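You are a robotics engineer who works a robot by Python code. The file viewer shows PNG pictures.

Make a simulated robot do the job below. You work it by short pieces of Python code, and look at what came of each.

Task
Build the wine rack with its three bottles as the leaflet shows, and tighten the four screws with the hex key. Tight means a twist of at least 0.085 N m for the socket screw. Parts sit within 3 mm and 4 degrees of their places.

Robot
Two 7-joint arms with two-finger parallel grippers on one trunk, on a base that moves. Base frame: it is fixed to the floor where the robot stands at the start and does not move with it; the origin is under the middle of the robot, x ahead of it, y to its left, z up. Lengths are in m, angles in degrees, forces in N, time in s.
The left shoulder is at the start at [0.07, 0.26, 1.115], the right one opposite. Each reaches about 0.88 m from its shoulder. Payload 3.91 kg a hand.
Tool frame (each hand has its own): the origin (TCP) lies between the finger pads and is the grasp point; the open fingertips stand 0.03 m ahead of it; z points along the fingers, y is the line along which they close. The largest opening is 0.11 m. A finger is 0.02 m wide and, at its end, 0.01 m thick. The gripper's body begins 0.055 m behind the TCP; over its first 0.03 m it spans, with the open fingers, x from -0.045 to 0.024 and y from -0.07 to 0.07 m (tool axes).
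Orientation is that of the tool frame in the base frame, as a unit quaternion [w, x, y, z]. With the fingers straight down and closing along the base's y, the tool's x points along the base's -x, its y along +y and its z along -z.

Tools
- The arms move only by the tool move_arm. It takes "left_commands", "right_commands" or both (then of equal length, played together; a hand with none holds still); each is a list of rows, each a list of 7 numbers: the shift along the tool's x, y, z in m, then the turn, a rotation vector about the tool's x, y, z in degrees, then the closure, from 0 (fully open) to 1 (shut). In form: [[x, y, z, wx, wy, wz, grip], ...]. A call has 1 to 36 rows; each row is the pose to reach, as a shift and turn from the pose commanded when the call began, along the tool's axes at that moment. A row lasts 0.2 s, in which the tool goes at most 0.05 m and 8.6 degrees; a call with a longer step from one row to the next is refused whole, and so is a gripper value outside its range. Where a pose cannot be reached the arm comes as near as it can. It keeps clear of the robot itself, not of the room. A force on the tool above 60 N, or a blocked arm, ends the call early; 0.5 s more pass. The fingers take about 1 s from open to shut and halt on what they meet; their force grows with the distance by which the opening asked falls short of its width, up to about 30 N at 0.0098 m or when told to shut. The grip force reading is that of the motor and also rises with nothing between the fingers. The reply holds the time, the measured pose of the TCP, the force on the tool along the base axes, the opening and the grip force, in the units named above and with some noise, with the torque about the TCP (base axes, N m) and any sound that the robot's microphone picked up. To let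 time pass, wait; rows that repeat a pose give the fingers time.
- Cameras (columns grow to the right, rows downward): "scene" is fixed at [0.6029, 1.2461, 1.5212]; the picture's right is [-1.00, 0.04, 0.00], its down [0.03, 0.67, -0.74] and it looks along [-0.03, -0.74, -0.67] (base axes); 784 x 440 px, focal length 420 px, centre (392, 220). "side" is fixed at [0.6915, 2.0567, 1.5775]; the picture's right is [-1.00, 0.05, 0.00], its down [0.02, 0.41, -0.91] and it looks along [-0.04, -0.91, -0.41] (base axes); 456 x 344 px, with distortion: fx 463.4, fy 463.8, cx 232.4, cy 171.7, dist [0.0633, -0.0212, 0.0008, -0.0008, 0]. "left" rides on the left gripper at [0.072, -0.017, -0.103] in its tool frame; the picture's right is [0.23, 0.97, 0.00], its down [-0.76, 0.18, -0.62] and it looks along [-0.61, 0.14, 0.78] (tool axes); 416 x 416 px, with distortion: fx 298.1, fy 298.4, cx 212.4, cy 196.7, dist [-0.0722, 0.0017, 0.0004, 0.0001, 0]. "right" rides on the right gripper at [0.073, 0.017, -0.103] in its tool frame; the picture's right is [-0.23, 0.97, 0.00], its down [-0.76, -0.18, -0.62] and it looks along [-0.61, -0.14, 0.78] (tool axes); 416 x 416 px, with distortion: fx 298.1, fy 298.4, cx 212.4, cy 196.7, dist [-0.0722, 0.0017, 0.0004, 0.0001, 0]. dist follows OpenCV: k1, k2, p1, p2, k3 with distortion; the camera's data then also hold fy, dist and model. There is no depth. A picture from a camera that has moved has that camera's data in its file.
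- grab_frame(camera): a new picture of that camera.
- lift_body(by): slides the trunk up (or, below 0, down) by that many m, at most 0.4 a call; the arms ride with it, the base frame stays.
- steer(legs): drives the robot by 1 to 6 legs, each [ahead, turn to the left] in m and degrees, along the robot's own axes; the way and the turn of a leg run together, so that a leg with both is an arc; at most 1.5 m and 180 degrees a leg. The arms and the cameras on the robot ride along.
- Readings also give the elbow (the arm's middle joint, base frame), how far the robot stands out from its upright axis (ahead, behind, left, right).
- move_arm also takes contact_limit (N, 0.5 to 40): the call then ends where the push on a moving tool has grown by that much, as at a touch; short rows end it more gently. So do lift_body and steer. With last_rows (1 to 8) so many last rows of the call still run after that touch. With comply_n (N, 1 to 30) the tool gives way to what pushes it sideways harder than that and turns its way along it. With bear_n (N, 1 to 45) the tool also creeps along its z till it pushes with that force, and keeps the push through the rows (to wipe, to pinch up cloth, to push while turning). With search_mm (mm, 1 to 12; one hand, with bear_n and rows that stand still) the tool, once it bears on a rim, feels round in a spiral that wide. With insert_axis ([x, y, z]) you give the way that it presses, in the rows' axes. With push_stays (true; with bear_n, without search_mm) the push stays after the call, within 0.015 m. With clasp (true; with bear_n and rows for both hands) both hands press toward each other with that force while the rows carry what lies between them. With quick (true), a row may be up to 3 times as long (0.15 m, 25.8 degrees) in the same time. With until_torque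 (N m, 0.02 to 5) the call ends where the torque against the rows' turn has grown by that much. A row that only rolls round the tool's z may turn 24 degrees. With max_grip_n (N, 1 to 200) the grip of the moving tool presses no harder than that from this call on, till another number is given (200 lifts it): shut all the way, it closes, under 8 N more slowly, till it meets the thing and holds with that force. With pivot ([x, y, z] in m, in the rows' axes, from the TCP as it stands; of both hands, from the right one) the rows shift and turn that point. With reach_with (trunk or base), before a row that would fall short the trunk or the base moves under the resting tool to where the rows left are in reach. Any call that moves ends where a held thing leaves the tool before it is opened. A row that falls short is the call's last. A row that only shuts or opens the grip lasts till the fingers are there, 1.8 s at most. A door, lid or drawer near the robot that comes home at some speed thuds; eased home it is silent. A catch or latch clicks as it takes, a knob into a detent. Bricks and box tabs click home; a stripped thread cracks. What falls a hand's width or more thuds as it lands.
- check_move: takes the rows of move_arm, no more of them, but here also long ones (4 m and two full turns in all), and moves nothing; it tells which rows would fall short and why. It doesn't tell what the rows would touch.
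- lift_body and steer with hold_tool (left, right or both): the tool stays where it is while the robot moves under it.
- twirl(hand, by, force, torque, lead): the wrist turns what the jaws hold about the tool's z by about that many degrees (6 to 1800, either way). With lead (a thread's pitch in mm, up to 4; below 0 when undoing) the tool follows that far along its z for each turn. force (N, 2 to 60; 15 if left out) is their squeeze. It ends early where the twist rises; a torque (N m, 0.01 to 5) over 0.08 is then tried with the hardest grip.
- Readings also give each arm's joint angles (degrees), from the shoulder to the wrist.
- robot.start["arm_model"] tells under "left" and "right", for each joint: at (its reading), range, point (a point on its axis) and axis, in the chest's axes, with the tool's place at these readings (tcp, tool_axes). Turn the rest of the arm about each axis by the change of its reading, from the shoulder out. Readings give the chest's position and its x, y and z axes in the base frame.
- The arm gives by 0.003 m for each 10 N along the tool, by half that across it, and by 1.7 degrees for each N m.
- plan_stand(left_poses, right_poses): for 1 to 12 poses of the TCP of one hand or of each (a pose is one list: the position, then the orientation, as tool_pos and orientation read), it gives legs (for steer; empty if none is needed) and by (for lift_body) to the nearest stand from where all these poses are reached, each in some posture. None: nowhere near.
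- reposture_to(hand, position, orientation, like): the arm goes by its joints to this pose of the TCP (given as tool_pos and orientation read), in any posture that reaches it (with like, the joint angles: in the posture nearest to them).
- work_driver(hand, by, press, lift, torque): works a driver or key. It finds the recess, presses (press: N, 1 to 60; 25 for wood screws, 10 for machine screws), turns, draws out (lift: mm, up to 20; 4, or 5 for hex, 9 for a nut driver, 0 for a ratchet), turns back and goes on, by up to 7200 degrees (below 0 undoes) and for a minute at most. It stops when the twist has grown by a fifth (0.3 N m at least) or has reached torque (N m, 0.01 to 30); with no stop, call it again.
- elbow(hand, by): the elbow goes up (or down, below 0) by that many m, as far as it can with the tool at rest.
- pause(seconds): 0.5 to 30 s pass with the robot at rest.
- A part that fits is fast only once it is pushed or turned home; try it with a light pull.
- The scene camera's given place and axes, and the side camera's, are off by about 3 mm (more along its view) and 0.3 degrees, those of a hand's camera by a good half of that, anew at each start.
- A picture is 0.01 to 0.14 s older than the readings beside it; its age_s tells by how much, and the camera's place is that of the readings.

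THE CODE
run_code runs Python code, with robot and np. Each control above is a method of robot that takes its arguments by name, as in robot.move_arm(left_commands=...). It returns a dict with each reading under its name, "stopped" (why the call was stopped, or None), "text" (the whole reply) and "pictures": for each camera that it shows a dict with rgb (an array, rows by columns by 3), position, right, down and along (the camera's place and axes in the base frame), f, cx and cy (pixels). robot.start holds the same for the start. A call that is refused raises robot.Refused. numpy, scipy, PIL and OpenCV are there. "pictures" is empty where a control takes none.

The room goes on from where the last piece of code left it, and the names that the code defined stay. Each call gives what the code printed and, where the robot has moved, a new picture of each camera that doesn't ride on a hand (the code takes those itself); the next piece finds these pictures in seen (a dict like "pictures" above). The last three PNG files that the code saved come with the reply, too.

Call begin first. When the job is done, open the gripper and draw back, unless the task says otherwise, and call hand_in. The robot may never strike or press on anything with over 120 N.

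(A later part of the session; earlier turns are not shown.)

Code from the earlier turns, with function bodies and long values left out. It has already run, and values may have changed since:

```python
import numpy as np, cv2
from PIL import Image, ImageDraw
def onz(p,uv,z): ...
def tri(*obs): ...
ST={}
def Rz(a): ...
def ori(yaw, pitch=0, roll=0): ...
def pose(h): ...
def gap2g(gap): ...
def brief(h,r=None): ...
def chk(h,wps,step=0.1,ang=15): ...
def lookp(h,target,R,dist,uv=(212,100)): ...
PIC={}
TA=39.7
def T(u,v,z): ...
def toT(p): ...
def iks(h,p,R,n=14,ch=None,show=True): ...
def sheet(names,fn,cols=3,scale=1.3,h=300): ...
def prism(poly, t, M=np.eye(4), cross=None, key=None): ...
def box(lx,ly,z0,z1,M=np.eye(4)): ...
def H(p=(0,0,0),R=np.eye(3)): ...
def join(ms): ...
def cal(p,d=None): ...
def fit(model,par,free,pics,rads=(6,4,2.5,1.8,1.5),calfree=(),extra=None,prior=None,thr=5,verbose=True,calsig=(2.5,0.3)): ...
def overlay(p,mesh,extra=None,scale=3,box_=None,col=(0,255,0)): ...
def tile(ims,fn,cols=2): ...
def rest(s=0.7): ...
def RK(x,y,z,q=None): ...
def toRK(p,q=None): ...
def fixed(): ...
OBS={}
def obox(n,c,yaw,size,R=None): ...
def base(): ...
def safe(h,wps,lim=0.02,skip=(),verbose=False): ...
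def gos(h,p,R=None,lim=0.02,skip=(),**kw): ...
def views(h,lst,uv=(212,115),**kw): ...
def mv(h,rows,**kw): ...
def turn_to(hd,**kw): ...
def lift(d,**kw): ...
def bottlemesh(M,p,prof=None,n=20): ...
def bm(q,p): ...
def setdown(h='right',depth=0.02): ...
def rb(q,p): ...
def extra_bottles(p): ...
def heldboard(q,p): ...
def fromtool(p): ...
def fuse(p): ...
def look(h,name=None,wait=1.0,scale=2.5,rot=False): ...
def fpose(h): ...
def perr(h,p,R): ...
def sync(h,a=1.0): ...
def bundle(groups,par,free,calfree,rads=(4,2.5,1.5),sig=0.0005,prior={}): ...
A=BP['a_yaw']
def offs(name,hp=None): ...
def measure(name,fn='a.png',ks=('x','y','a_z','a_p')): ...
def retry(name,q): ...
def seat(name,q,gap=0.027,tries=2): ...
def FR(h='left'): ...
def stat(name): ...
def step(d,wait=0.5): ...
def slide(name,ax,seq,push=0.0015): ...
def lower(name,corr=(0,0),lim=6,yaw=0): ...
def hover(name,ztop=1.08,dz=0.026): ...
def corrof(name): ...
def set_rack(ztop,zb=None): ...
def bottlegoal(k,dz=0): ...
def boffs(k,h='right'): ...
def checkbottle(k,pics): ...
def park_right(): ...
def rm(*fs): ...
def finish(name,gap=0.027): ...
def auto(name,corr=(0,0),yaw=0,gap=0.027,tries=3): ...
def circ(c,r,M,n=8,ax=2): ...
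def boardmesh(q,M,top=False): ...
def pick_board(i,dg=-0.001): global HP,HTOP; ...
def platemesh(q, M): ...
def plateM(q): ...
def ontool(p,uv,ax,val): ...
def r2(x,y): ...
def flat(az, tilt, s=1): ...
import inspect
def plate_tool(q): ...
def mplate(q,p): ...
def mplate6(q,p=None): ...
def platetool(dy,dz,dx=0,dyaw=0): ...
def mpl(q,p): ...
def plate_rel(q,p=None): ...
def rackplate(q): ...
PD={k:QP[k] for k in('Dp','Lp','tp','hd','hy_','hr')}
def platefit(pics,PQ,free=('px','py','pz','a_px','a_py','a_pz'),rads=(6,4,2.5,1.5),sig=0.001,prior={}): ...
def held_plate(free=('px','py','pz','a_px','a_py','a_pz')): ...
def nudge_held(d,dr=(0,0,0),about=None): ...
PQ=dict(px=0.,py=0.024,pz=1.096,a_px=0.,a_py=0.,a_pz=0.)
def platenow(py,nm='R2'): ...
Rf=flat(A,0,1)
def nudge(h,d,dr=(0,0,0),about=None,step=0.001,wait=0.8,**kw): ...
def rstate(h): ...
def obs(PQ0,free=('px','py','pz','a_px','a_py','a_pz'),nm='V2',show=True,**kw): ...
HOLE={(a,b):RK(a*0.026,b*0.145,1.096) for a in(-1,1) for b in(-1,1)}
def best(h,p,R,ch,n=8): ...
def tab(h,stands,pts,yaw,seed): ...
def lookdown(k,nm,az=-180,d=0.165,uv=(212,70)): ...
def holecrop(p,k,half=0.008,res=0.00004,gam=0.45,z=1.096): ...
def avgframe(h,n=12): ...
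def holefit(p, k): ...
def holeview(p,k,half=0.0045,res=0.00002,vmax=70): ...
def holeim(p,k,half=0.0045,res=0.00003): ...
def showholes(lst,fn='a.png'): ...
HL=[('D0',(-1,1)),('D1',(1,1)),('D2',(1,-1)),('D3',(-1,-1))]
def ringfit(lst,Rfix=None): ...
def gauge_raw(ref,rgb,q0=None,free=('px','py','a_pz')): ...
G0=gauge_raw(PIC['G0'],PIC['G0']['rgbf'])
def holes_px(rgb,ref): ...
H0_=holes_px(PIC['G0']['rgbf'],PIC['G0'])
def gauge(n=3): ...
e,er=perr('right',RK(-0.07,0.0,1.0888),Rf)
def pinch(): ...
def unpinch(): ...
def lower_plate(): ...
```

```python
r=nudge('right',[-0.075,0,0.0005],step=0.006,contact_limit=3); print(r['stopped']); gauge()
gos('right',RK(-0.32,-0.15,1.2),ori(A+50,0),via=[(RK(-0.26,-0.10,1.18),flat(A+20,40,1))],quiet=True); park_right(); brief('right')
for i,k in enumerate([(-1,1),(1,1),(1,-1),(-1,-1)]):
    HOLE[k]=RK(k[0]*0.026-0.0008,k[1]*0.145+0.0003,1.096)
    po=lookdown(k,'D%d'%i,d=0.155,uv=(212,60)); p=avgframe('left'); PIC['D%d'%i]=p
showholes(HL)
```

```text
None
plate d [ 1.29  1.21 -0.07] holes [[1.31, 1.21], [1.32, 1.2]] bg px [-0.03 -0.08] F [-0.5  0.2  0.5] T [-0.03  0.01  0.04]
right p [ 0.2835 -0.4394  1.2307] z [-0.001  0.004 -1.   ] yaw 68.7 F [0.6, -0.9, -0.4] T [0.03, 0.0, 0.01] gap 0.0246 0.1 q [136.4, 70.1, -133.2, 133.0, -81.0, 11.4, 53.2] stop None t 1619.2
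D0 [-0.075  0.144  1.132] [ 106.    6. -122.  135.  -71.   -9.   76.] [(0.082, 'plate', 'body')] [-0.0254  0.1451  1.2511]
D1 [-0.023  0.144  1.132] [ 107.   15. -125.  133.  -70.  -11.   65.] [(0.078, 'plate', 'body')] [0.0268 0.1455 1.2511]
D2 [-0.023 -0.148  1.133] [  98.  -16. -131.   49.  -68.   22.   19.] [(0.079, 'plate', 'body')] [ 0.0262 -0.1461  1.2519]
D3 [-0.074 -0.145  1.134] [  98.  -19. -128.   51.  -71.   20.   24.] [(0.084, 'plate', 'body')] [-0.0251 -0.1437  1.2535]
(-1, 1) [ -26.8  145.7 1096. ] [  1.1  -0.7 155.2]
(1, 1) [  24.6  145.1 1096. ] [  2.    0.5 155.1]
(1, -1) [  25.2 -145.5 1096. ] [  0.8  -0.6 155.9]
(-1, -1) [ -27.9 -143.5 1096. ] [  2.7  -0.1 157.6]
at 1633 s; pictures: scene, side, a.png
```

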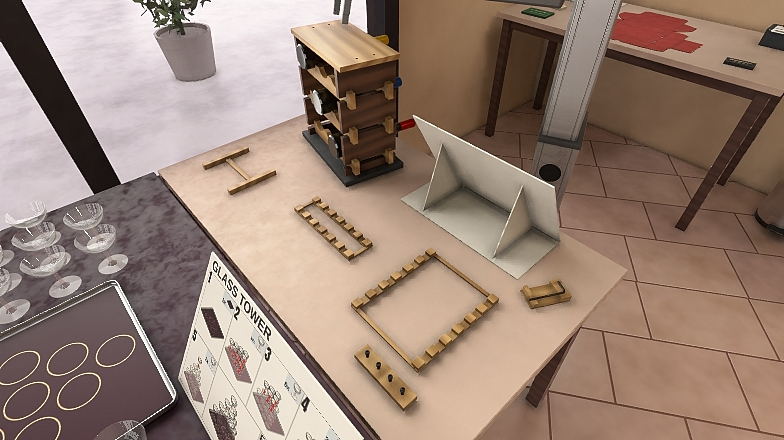

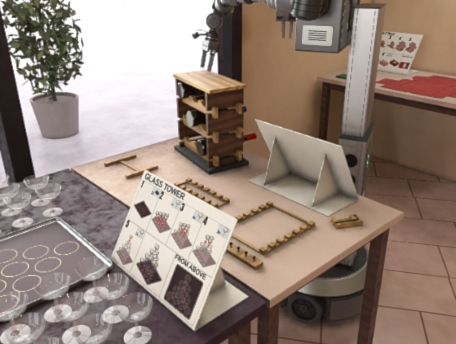

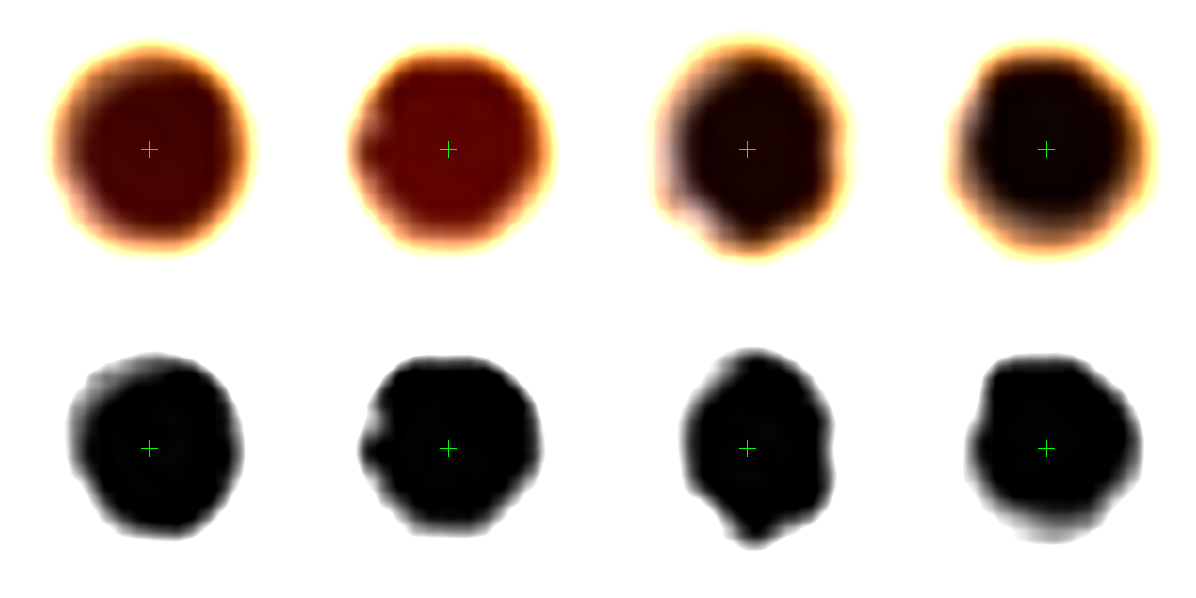

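```python
gos('left',T(0.80,-0.25,1.20),ori(TA-180,0),via=[(RK(0,-0.12,1.19),ori(A-180,0))],quiet=True); brief('left')
turn_to(-45); print(base(),toT(pose('left')[0]),toT(pose('right')[0]))
lift(-0.12); brief('left')
SC0=T(0.985,0.25,0.75)
for yaw in(TA-90,TA-180,TA-135):
    print(yaw-TA); iks('left',SC0+[0,0,0.03],ori(yaw,0),n=8)
```

```text
left p [0.7757 0.32   1.2032] z [-0.001 -0.003 -1.   ] yaw -140.6 F [0.4, -0.2, -0.4] T [0.03, 0.0, -0.02] gap 0.1102 0.1 q [118.0, 61.1, -123.7, 108.4, -77.5, 9.8, 20.3] stop None t 1636.1
base [  0.195  -0.018 -45.   ] None
(np.float64(0.19527738536106898), np.float64(-0.018243978912083982), -45.099999999999994) [ 0.8453 -0.0214  1.2035] [ 0.1312 -0.578   1.2301]
chest z 1.3113 None
left p [0.6632 0.5224 1.0834] z [-0.002 -0.001 -1.   ] yaw -119.6 F [-0.8, 0.4, -0.3] T [0.03, 0.0, -0.05] gap 0.1102 0.0 q [119.3, 60.5, -125.8, 108.5, -76.3, 10.2, 21.0] stop None t 1641.9
-90.0
[  52.   58. -106.   26.  -45.   29.   30.] elbow [0.77 0.21 1.16] margin 24
[ 24.  47.  34.  23. -48. -64. -53.] elbow [0.72 0.23 1.1 ] margin 21
[  24.   33.   52.   42.    6.  -82. -109.] elbow [0.69 0.17 1.04] margin 33
-180.0
[  52.   58. -106.   27.  -45.   30.  -60.] elbow [0.77 0.21 1.17] margin 25
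[ 38.  36.  58.  25.  46. -67. 118.] elbow [0.74 0.15 1.09] margin 23
-135.0
[  52.   58. -106.   27.  -45.   29.  -15.] elbow [0.77 0.21 1.16] margin 25
[ 24.  47.  34.  23. -48. -64. -98.] elbow [0.73 0.23 1.1 ] margin 21
[ 43.  39.  65.  17.  51. -57. 156.] elbow [0.75 0.16 1.12] margin 15
at 1642 s; pictures: scene, side
```

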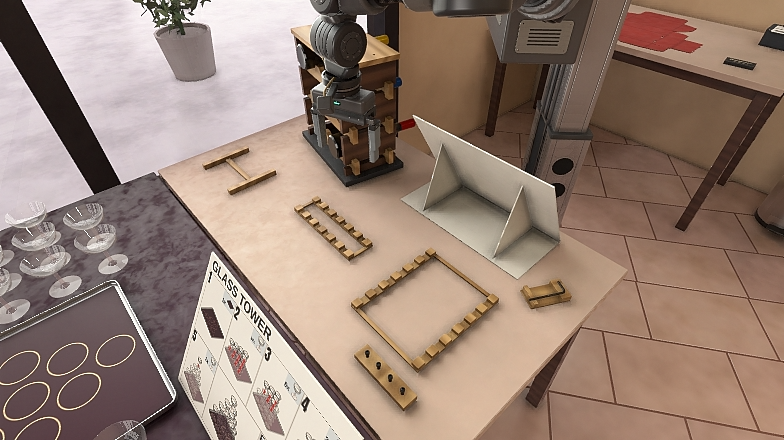

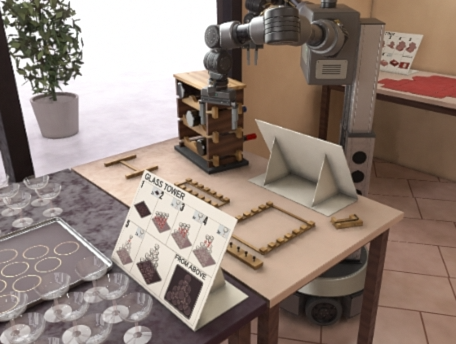

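```python
pts=np.array([T(u,0.25,z) for z in(0.75,0.85,0.95,1.0) for u in(0.985,1.05,1.1,1.15)]); print(OBS['glassleaf'](pts).reshape(4,4).round(3))
done=views('left',[('S0',SC0,TA-90,0,0.30),('S1',SC0+Rz(TA)@[0,0.0,0],TA-45,0,0.22),('S2',SC0,TA-10,15,0.22)],lim=0.03)
sheet(done,'a.png',cols=3,scale=1.45,h=300)
```

```text
[[ 0.135  0.07   0.02  -0.03 ]
 [ 0.135  0.07   0.02  -0.03 ]
 [ 0.135  0.07   0.02  -0.03 ]
 [ 0.135  0.07   0.02  -0.01 ]]
S0 [0.975 0.295 0.921] [  89.   80. -124.   58.  -58.   17.   29.] [(0.071, 'glassleaf', 'body')]
S1 [0.973 0.26  0.851] [  69.   73. -114.   54.  -49.   18.   80.] [(0.069, 'glassleaf', 'body')]
S2 [0.947 0.255 0.844] [  58.   85. -105.   80.  -31.   -3.  123.] [(0.135, 'glassleaf', 'body')]
at 1652 s; pictures: scene, side, a.png
```

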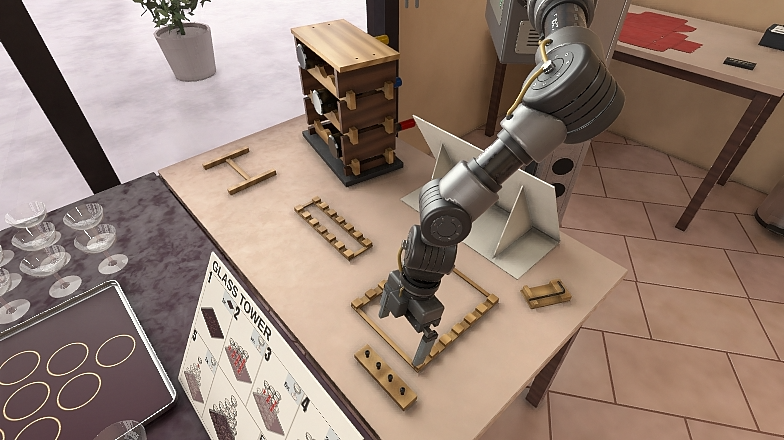

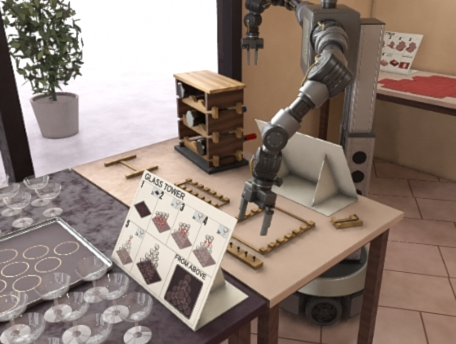

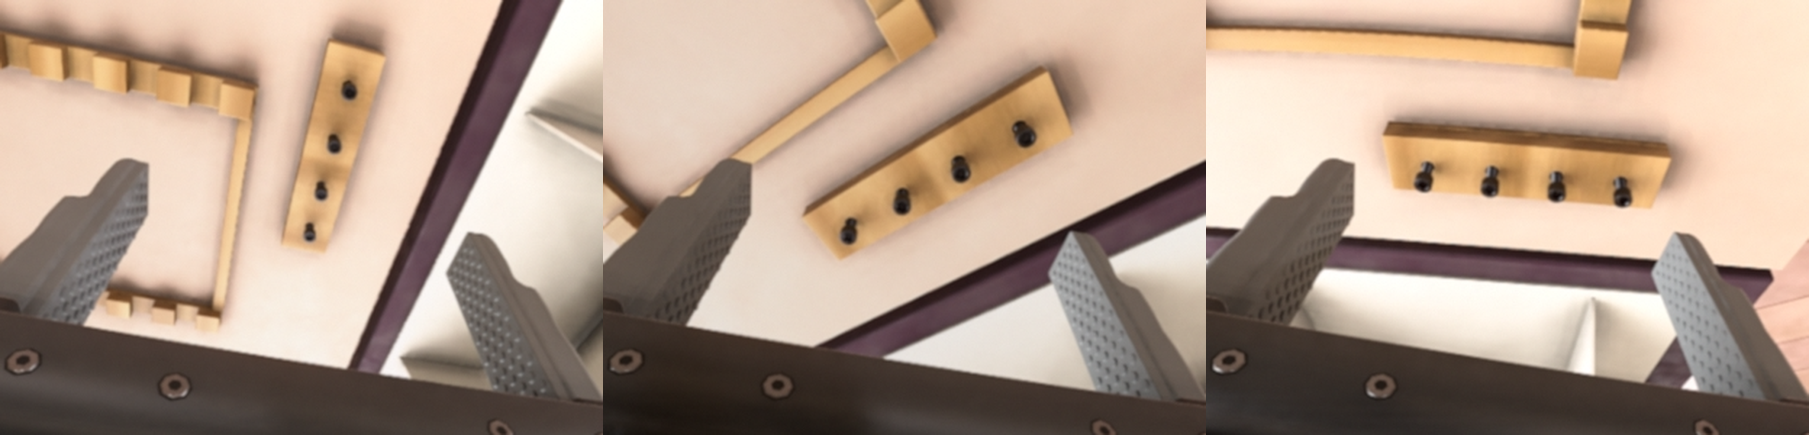

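```python
done=views('left',[('S3',SC0+Rz(TA)@[0,0.0,0],TA-10,35,0.19)],lim=0.03)
ims=[Image.fromarray(PIC[n]['rgb'][y0:y0+90,100:340]).resize((1440,540),Image.LANCZOS) for n,y0 in(('S2',70),('S3',70))]
tile(ims,'a.png',1)
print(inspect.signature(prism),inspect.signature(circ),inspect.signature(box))
```

```text
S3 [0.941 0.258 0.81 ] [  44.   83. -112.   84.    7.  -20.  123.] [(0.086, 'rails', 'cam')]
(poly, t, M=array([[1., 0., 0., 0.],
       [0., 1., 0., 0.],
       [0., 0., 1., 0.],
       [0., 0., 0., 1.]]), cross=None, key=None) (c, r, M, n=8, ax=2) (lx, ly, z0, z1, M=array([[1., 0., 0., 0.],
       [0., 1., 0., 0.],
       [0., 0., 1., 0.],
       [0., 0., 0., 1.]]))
at 1654 s; pictures: scene, side, a.png
```

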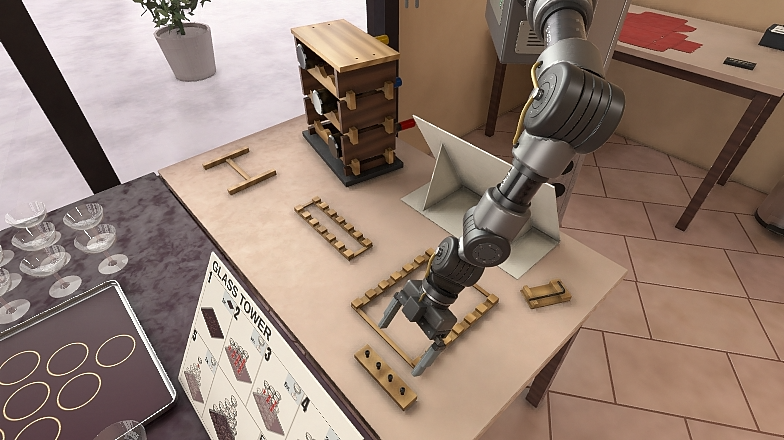

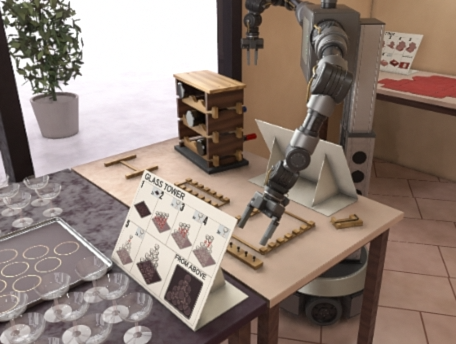

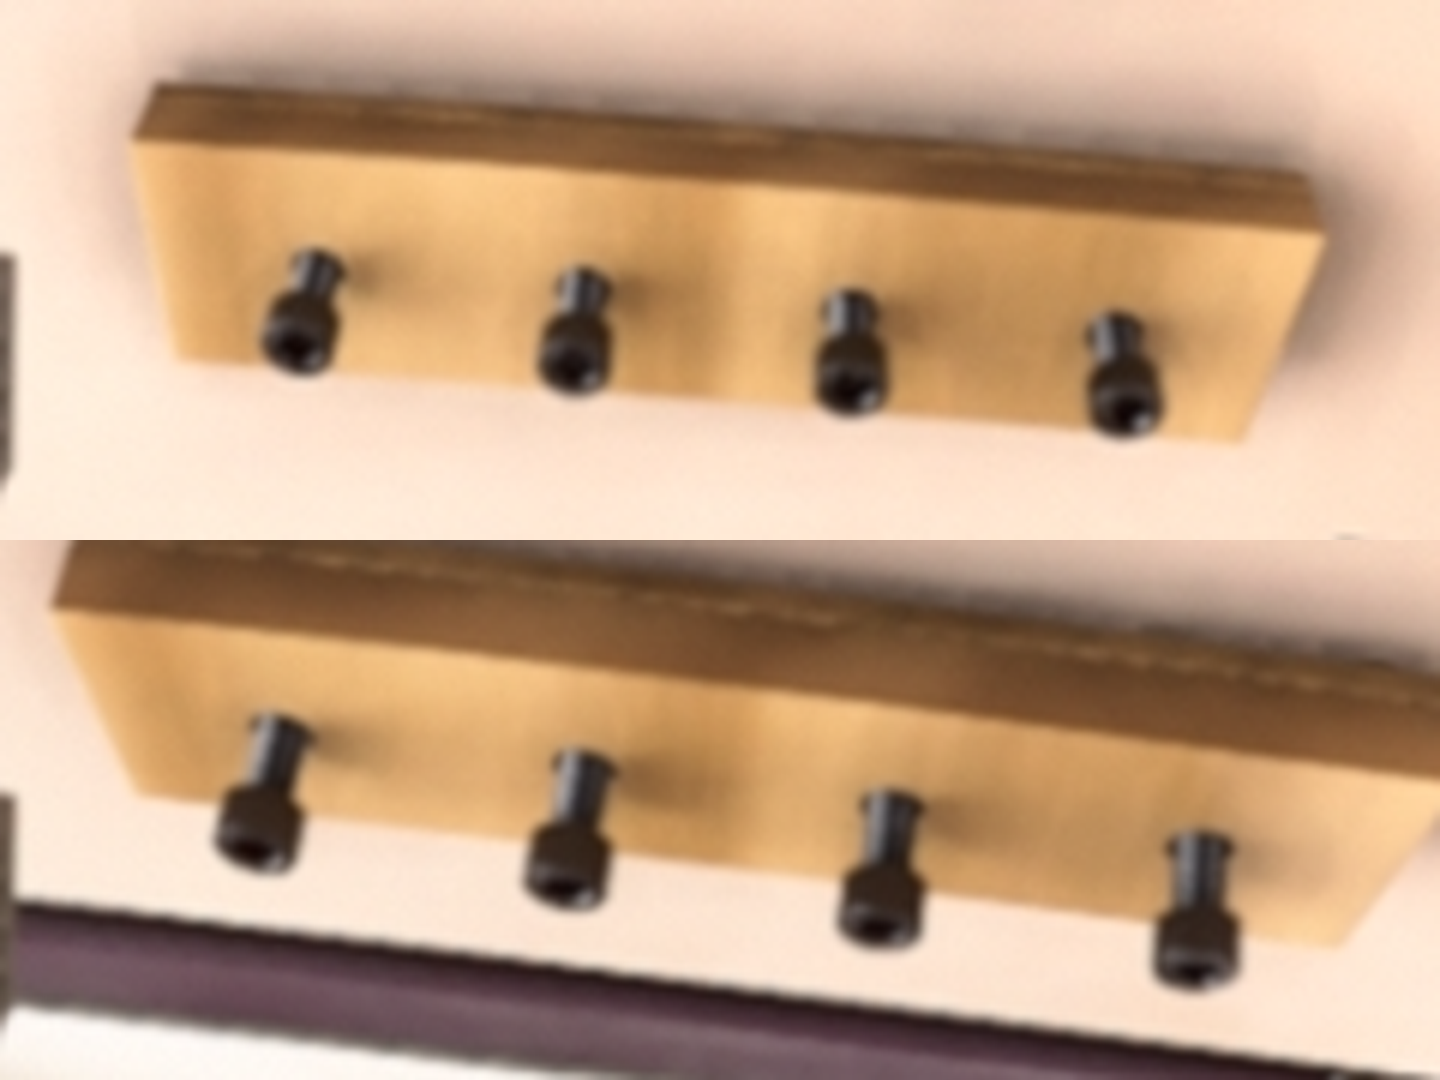

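```python
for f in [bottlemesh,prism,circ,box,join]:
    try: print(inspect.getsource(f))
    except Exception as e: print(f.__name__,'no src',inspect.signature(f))
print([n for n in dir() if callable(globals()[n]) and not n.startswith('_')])
def c6(x,y,y0=70,x0=100,s=6): return ((x+.5)/s-.5+x0,(y+.5)/s-.5+y0)
A2=[(298,347),(574,366),(851,387),(1126,410)]; A3=[(254,853-540),(566,889-540),(880,927-540),(1195,968-540)]
for a,b in zip(A2,A3):
    r=tri((cal(PIC['S2']),c6(*a)),(cal(PIC['S3']),c6(*b))); print(r if not isinstance(r,tuple) else (toT(r[0]),r[1:]), toT(r) if not isinstance(r,tuple) else '')
for a,b in [((133,138),(53,604-540)),((178,358),(140,795-540)),((1246,440),(1338,948-540))]:
    r=tri((cal(PIC['S2']),c6(*a)),(cal(PIC['S3']),c6(*b))); print(toT(r[0]) if isinstance(r,tuple) else toT(r))
```

```text
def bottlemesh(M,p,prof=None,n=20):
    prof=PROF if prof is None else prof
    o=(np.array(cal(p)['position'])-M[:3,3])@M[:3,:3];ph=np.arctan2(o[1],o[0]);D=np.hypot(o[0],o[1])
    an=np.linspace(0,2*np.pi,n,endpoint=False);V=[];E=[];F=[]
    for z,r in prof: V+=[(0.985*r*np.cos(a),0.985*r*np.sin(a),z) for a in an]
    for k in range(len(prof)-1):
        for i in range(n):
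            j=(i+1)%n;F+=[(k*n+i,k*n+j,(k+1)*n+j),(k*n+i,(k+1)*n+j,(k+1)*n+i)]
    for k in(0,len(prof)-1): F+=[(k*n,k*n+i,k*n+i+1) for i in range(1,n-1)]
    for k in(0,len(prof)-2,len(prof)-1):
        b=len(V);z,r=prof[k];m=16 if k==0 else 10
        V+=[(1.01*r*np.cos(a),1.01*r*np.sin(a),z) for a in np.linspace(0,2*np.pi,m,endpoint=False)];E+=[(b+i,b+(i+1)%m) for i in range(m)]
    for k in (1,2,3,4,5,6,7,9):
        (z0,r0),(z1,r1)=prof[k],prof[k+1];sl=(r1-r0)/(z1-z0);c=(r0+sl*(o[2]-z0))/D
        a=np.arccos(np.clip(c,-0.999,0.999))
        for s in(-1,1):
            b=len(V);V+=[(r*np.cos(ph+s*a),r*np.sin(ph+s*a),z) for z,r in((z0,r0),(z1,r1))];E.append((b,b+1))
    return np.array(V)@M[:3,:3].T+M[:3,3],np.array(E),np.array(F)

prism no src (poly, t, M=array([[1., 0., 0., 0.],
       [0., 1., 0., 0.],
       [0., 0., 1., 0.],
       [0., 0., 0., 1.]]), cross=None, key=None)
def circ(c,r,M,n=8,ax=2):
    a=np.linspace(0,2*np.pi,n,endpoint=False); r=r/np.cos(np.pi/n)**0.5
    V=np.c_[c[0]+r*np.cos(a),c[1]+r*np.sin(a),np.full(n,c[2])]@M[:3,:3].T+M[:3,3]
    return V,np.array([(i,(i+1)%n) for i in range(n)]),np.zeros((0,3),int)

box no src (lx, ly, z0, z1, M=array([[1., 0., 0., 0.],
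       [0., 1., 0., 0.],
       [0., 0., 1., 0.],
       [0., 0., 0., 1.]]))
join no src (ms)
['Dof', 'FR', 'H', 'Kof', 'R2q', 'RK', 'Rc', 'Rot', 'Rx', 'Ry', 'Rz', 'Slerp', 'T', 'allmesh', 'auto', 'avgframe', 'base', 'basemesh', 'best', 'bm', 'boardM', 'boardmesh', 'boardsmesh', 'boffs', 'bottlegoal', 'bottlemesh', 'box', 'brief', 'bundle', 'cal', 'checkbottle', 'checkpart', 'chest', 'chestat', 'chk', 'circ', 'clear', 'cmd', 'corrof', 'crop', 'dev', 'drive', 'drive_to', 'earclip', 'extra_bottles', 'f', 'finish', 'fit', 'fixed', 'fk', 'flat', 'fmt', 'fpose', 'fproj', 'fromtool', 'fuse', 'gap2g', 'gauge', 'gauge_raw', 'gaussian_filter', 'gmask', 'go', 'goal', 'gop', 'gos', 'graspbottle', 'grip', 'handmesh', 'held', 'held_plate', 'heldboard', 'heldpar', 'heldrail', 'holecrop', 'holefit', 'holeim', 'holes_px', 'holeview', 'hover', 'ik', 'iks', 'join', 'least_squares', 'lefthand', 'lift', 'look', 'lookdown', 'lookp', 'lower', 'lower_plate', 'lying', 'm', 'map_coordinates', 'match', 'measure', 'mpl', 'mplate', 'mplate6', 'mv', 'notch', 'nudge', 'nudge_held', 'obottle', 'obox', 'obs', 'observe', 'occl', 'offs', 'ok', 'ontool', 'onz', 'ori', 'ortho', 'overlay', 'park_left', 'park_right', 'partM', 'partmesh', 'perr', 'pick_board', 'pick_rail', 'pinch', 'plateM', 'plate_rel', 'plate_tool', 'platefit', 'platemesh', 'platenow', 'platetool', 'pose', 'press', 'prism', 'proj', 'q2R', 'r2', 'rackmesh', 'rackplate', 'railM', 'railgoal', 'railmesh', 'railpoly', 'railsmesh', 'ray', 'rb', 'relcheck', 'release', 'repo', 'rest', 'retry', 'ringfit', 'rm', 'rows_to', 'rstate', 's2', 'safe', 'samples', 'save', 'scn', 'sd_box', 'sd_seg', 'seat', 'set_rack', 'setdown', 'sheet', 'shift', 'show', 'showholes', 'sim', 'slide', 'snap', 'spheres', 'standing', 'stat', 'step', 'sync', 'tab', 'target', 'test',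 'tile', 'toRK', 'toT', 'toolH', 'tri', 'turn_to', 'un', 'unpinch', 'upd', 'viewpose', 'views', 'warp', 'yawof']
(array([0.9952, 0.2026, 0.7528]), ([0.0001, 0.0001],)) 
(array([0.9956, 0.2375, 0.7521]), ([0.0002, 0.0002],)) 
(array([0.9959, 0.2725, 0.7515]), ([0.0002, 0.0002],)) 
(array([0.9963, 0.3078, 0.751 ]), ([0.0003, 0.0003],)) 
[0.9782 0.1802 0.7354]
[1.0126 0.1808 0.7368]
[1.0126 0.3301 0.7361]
at 1654 s; pictures: none, as the robot has not moved
```

```python
def cylmesh(M,r,z0,z1,p,rims=(0,1),n=16):
    o=(np.array(cal(p)['position'])-M[:3,3])@M[:3,:3];ph=np.arctan2(o[1],o[0]);D=np.hypot(o[0],o[1])
    an=np.linspace(0,2*np.pi,n,endpoint=False);V=[];E=[];F=[]
    for z in(z0+1e-5,z1-1e-5): V+=[(0.97*r*np.cos(a),0.97*r*np.sin(a),z) for a in an]
    for i in range(n): j=(i+1)%n;F+=[(i,j,n+j),(i,n+j,n+i)]
    for k in(0,1): F+=[(k*n,k*n+i,k*n+i+1) for i in range(1,n-1)]
    for k in rims:
        b=len(V);z=(z0,z1)[k];m=8
        V+=[(1.04*r*np.cos(a),1.04*r*np.sin(a),z) for a in ph+np.pi/8+np.linspace(0,2*np.pi,m,endpoint=False)];E+=[(b+i,b+(i+1)%m) for i in range(m)]
    a=np.arccos(np.clip(r/D,-0.999,0.999))
    for s in(-1,1):
        b=len(V);V+=[(r*np.cos(ph+s*a),r*np.sin(ph+s*a),z) for z in(z0,z1)];E.append((b,b+1))
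    return np.array(V)@M[:3,:3].T+M[:3,3],np.array(E),np.array(F)
SD=dict(rh=0.00425,hh=0.005,rs=0.0025,Ls=0.025)
def screwmesh(q,M,p):  # origin: middle of the head's top, z up
    return join([cylmesh(M,q['rh'],-q['hh'],0,p),cylmesh(M,q['rs'],-q['hh']-q['Ls'],-q['hh'],p,rims=())])
def holderM(q): return H(T(q['u'],q['v'],0),Rz(TA+q['a_yaw']))
def screwsmesh(q,p,left=(0,1,2,3)):
    M=holderM(q)
    return join([box(q['w'],q['l'],0.72,q['zh'],M)]+[screwmesh(q,M@H((q.get('du%d'%i,0),(i-1.5)*q['sp']+q.get('dv%d'%i,0),q['zs'])),p) for i in left])
screwsmesh.perpic=True
SQ=dict(SD,u=0.9957,v=0.2552,a_yaw=-0.3,w=0.035,l=0.15,zh=0.736,zs=0.7518,sp=0.035)
pics=[PIC[n] for n in('S0','S1','S2','S3')]
SQ=fit(screwsmesh,SQ,['u','v','a_yaw','w','l','zh','zs','sp','rh','hh','rs'],pics,rads=(4,3,2,1.5))
tile([overlay(PIC[n],screwsmesh(SQ,PIC[n]),scale=6,box_=(100,70,340,160)) for n in('S2','S3')],'a.png',1)
```

```text
fit u=0.9967(+-0.06) v=0.2550(+-0.05) a_yaw=0.1754(+-0.04) w=0.0358(+-0.07) l=0.1509(+-0.18) zh=0.7350(+-0.07) zs=0.7511(+-0.16) sp=0.0354(+-0.05) rh=0.0046(+-0.07) hh=0.0058(+-0.27) rs=0.0030(+-0.09)
  n/med [(212, 0.34), (277, 0.26), (275, 0.25), (288, 0.34)] {}
at 1654 s; pictures: a.png
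```

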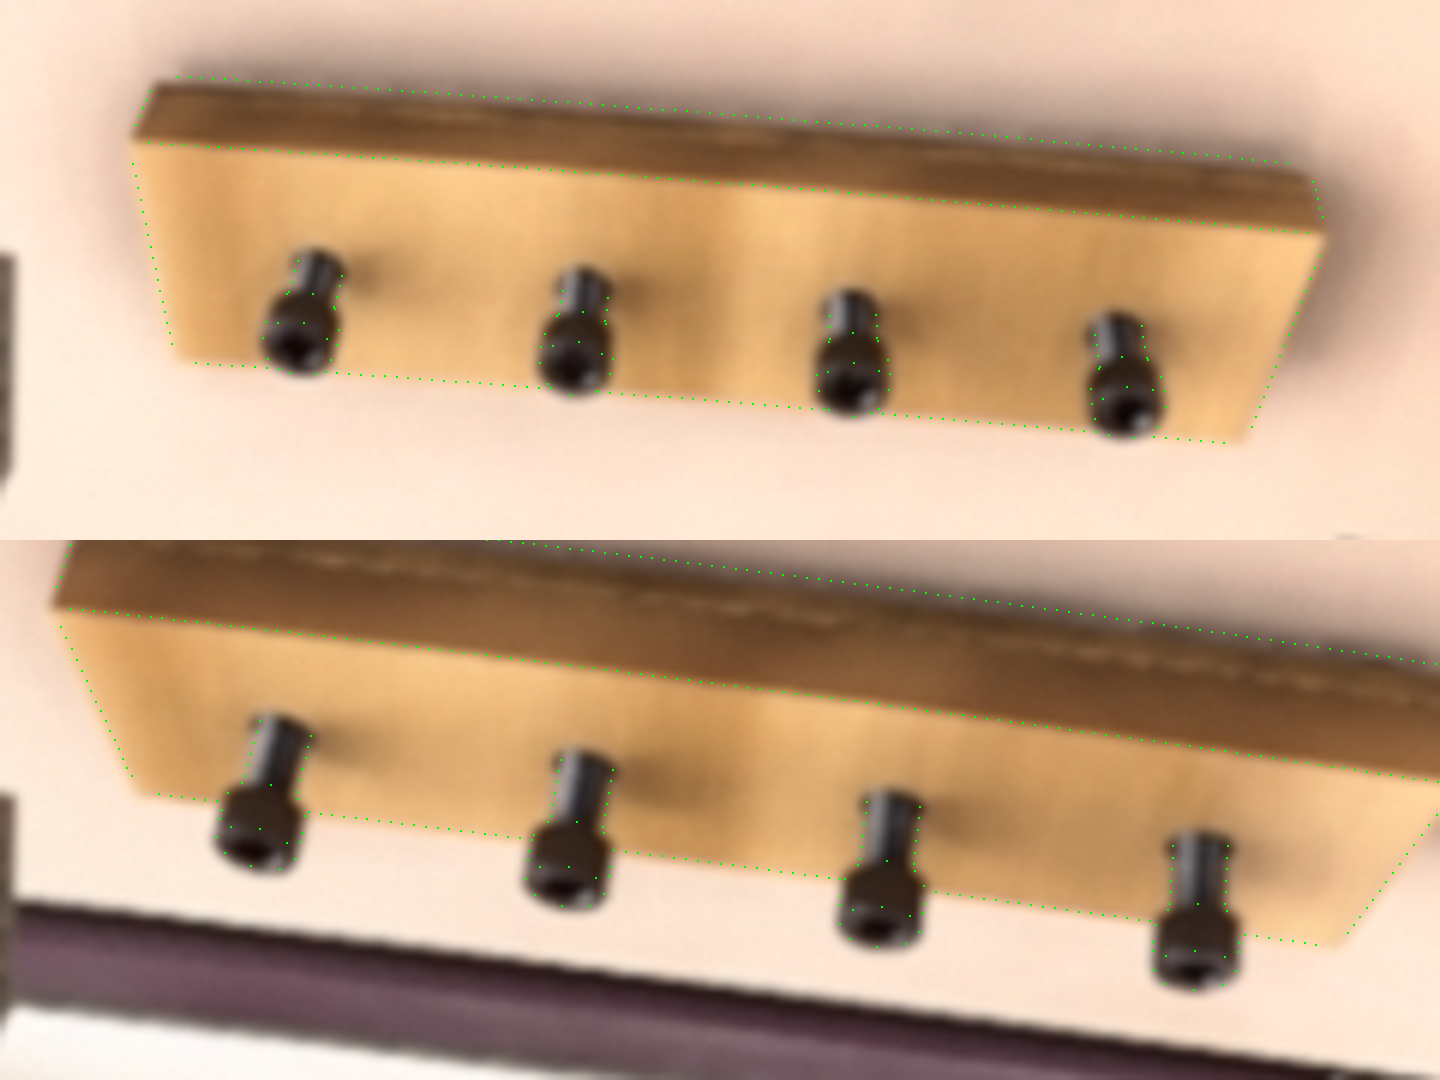

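```python
s_,d_=fixed(); K0=onz(cal(s_),(546,293),0.735); print(toT(K0))
obox('sholder',T(0.9967,0.255,0.7355),TA,(0.036,0.151,0.031))
gos('left',T(0.90,0.30,0.92),ori(TA-90,0),quiet=True); brief('left')
for yaw,pit in [(TA-90,0),(TA-135,0),(TA-180,0),(TA-180,25),(TA-135,25),(TA-90,25),(TA-45,0)]:
    R=ori(yaw,pit); p=lookp('left',K0,R,0.22,(212,110))
    try: w=safe('left',[(p,R)],0.02)
    except RuntimeError: print(yaw-TA,pit); continue
    print(round(yaw-TA),pit,toT(p).round(3),chk('left',[(p,R)],0.05,10)[:100],w)
```

```text
[0.5818 0.3563 0.735 ]
left p [0.4999 0.8061 0.9215] z [ 0.002  0.004 -1.   ] yaw -50.4 F [0.5, 0.3, 0.5] T [0.01, 0.0, 0.02] gap 0.1102 0.0 q [55.6, 93.2, -87.6, 82.5, -58.3, 5.7, 36.3] stop None t 1657.1
-90 0 [0.58  0.367 0.835] every row is in reach (0.025, 'leaflet', 'body')
-135 0 [0.588 0.365 0.835] every row is in reach (0.026, 'leaflet', 'wrist')
NOT MOVED, clearance (0.012, 'leaflet', 'body')
-180.0 0
-180 25 [0.633 0.358 0.821] every row is in reach (0.09, 'leaflet', 'body')
-135 25 [0.617 0.394 0.821] every row is in reach (0.122, 'leaflet', 'body')
-90 25 [0.58  0.408 0.821] every row is in reach (0.092, 'leaflet', 'body')
NOT MOVED, clearance (0.005, 'leaflet', 'body')
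-45.0 0
at 1657 s; pictures: scene, side
```

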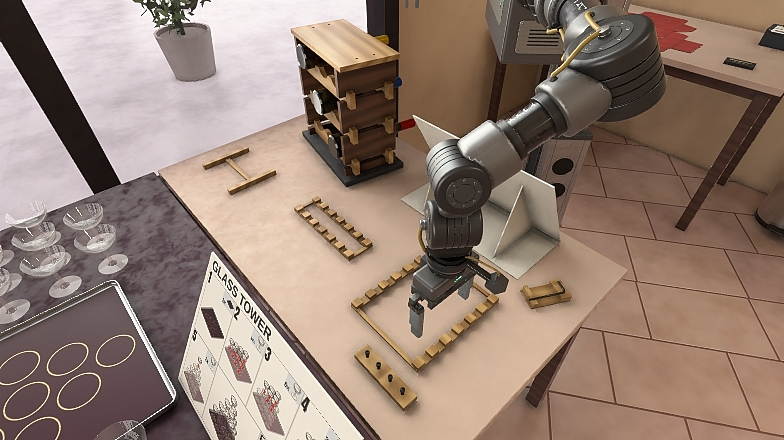

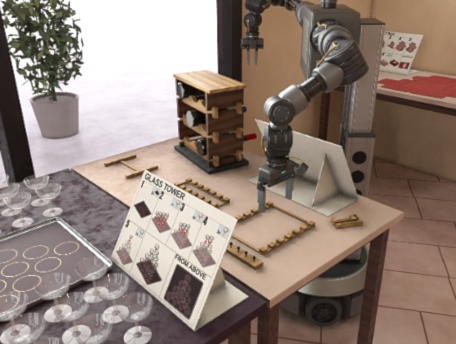

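```python
gos('left',T(0.78,0.38,0.86),ori(TA-150,15),quiet=True,lim=0.05); brief('left')
done=views('left',[('K0',K0,TA-180,25,0.20),('K1',K0,TA-135,25,0.20),('K2',K0,TA-90,25,0.20)],lim=0.05)
tile([Image.fromarray(PIC[n]['rgb'][:240,70:370]).resize((900,720),Image.LANCZOS) for n in done],'a.png',2)
```

```text
left p [0.3557 0.788  0.8596] z [-0.083 -0.242 -0.967] yaw -110.2 F [-0.2, -0.6, 0.5] T [-0.04, -0.05, -0.03] gap 0.1102 0.1 q [42.5, 97.4, -105.6, 83.5, -33.5, 25.0, -24.4] stop None t 1659.4
K0 [0.618 0.356 0.806] [  32.   91. -113.  101.  -26.    9.  -43.] [(0.083, 'leaflet', 'body')]
K1 [0.609 0.384 0.807] [  21.   91. -125.   94.   13.   22.   -1.] [(0.115, 'leaflet', 'body')]
K2 [0.58  0.394 0.807] [  -6.   82. -124.   92.   58.    9.   43.] [(0.091, 'leaflet', 'body')]
at 1668 s; pictures: scene, side, a.png
```

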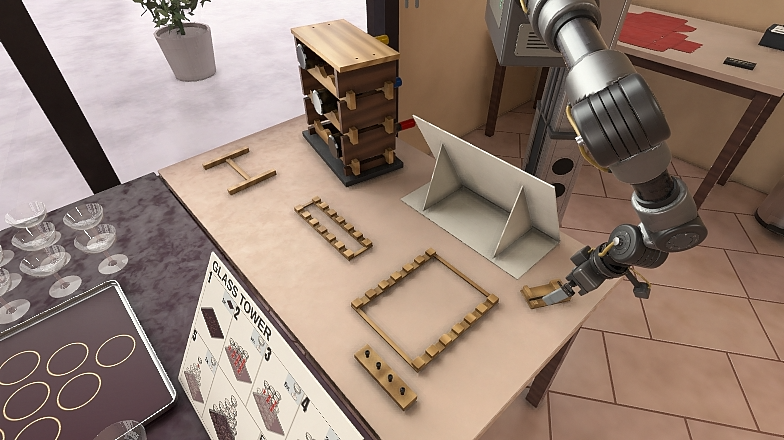

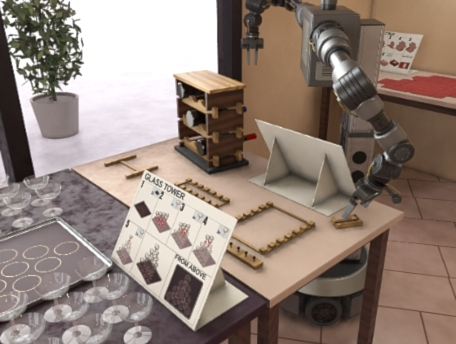

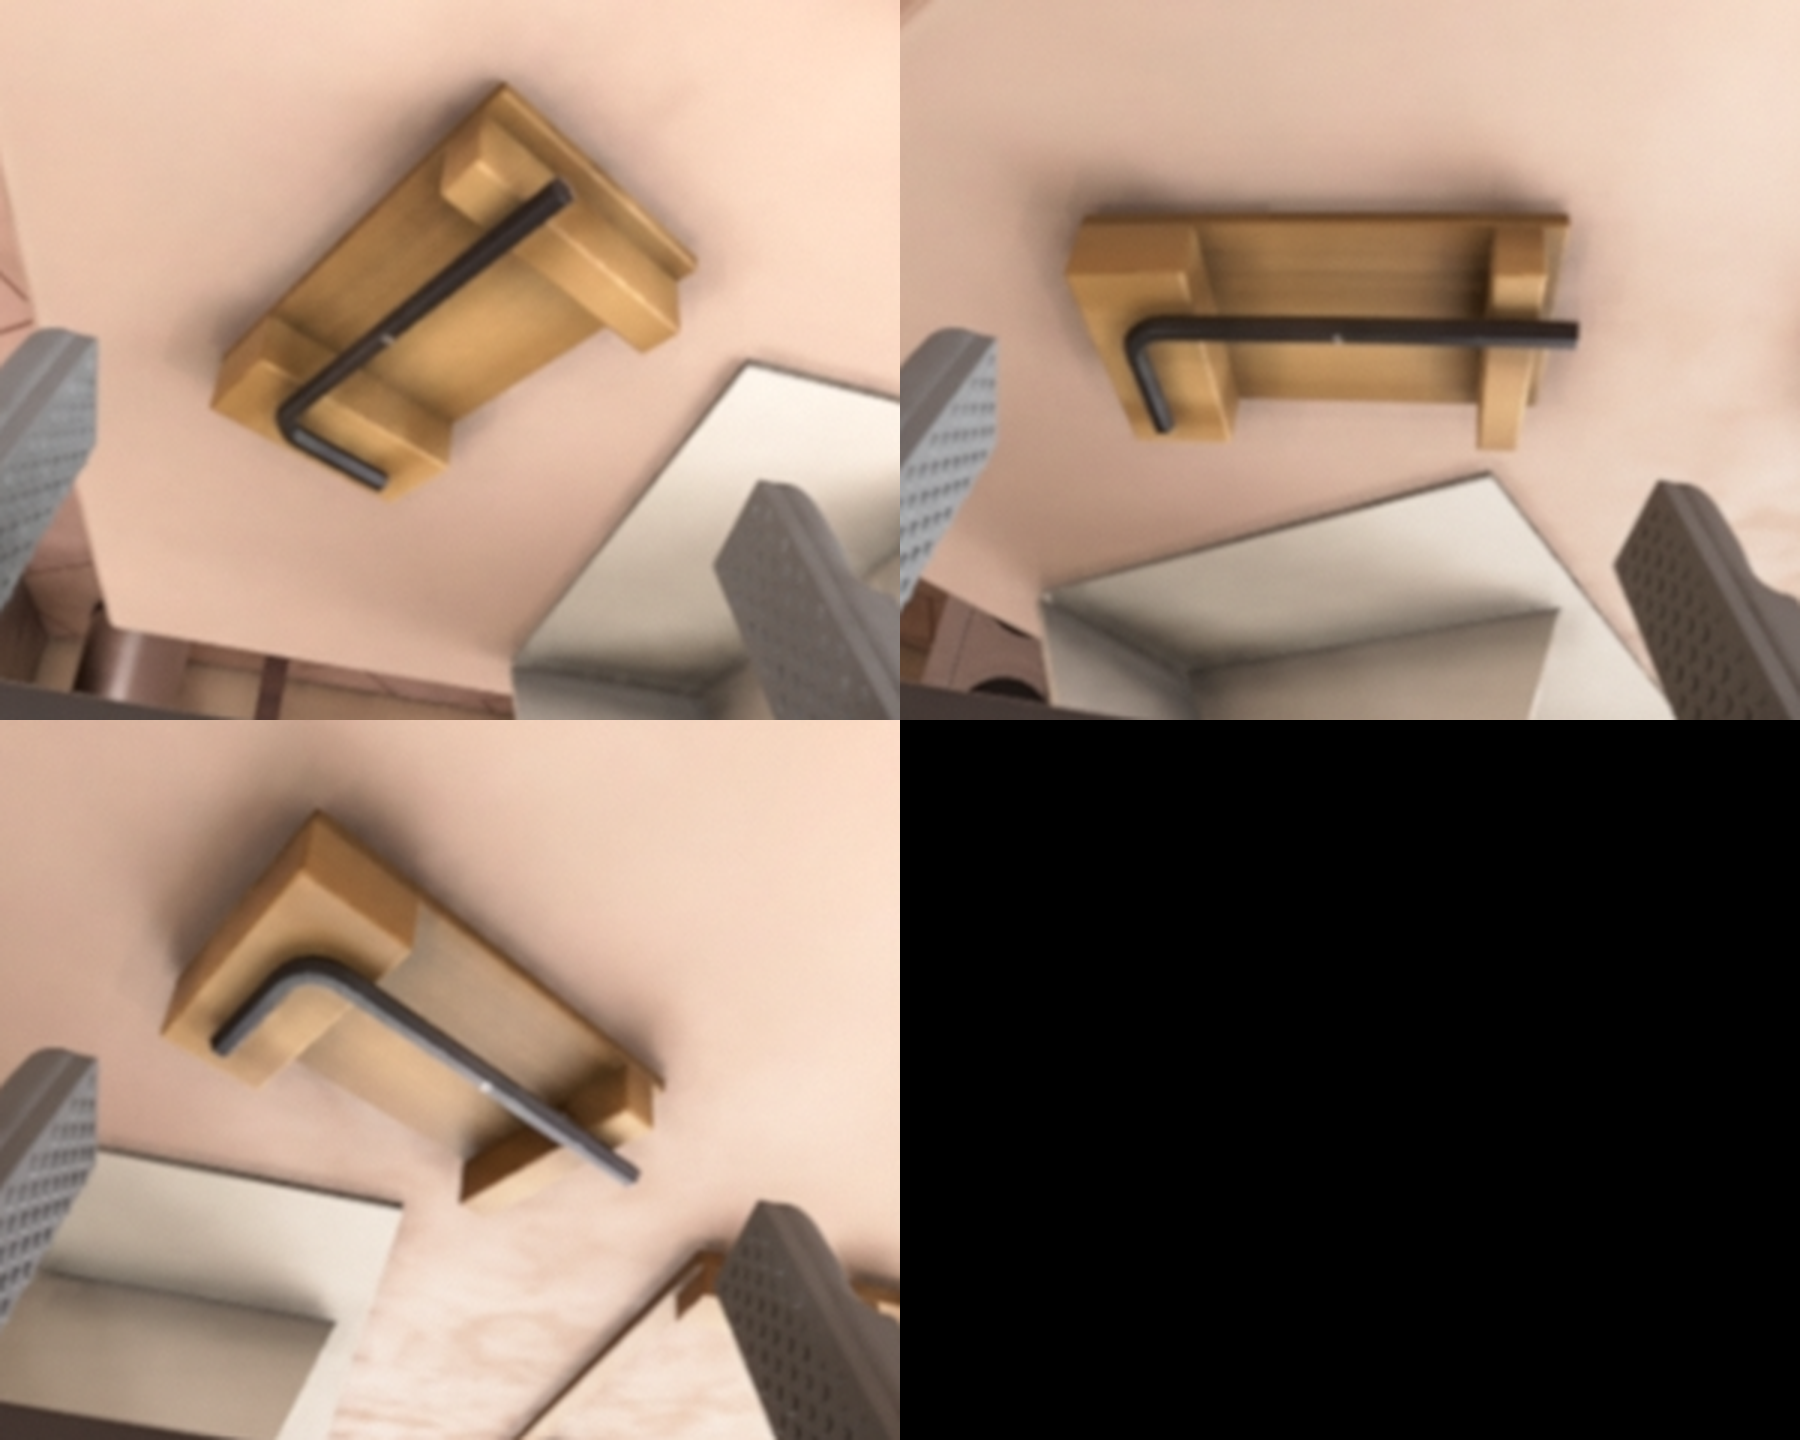

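```python
def kk(i,x,y):
    x-=900*(i%2); y-=720*(i//2); return (cal(PIC['K%d'%i]),((x+.5)/3-.5+70,(y+.5)/3-.5))
PTS={'tip':[(564,191),(1578,335),(636,1175)],'short end':[(383,484),(1163,429),(217,1048)],'bend':[(285,424),(1138,335),(312,968)],
 'wide rest near-outer':[(211,407),(1066,272),(303,873)],'wide rest near-inner':[(263,361),(1186,272),(413,945)],'wide far-inner':[(448,467),(1231,440),(259,1087)],'wide far-outer':[(390,501),(1137,437),(161,1033)],
 'narrow near-outer':[(481,160),(1544,275),(653,1128)],'base near':[(503,90),(1568,224),(664,1088)]}
KP={}
for n,l in PTS.items():
    X,e=tri(*[kk(i,*xy) for i,xy in enumerate(l)]); KP[n]=X; print(n,toT(X).round(4),e)
d=KP['tip']-KP['bend']; print(np.linalg.norm(d),np.degrees(np.arctan2(d[1],d[0]))-TA, np.linalg.norm(KP['short end']-KP['bend']))
```

```text
tip [0.634  0.3436 0.7407] [0.0004, 0.0004, 0.0001]
short end [0.5356 0.3569 0.7408] [0.0005, 0.0004, 0.0008]
bend [0.5528 0.3839 0.7406] [0.0001, 0.0005, 0.0006]
wide rest near-outer [0.5492 0.402  0.7375] [0.0002, 0.0008, 0.001]
wide rest near-inner [0.5703 0.3906 0.7369] [0.0005, 0.0007, 0.0003]
wide far-inner [0.5443 0.3422 0.7371] [0.0001, 0.0005, 0.0006]
wide far-outer [0.5227 0.3535 0.7369] [0.0002, 0.0007, 0.0008]
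narrow near-outer [0.6325 0.3576 0.737 ] [0.0001, 0.0006, 0.0007]
base near [0.6367 0.3556 0.7227] [0.0002, 0.0004, 0.0006]
0.09060565970580832 -26.390489454723316 0.03195137656032113
at 1668 s; pictures: none, as the robot has not moved
```

```python
gos('left',T(0.80,0.38,0.88),ori(TA-110,10),via=[(T(0.64,0.42,0.84),ori(TA-100,20))],quiet=True,lim=0.05)
Rs=ori(TA-90,0)
def screwpos(i): return (holderM(SQ)@np.array([0,(i-1.5)*0.0352,0.7512,1]))[:3]
gos('left',screwpos(0)+[0,0,0.045],Rs,via=[(screwpos(0)+Rz(TA)@[-0.03,0,0.10],Rs)],quiet=True,grip=gap2g(0.026),lim=0.008,step=0.025); rest(); brief('left')
p=look('left','S4',scale=0); print(perr('left',screwpos(0)+[0,0,0.045],Rs))
overlay(p,screwsmesh(SQ,p),scale=5,box_=(120,0,320,220)).save('a.png')
```

```text
left p [0.6371 0.7899 0.799 ] z [ 0.003  0.001 -1.   ] yaw -50.1 F [0.5, 0.6, -0.5] T [-0.02, -0.02, -0.01] gap 0.0264 0.1 q [53.6, 52.6, -81.4, 16.0, -62.9, 13.5, 10.6] stop None t 1673.6
(array([ 0.5818,  2.5435, -3.4307]), array([-0.0527,  0.1249, -0.1816]))
at 1675 s; pictures: scene, side, a.png
```

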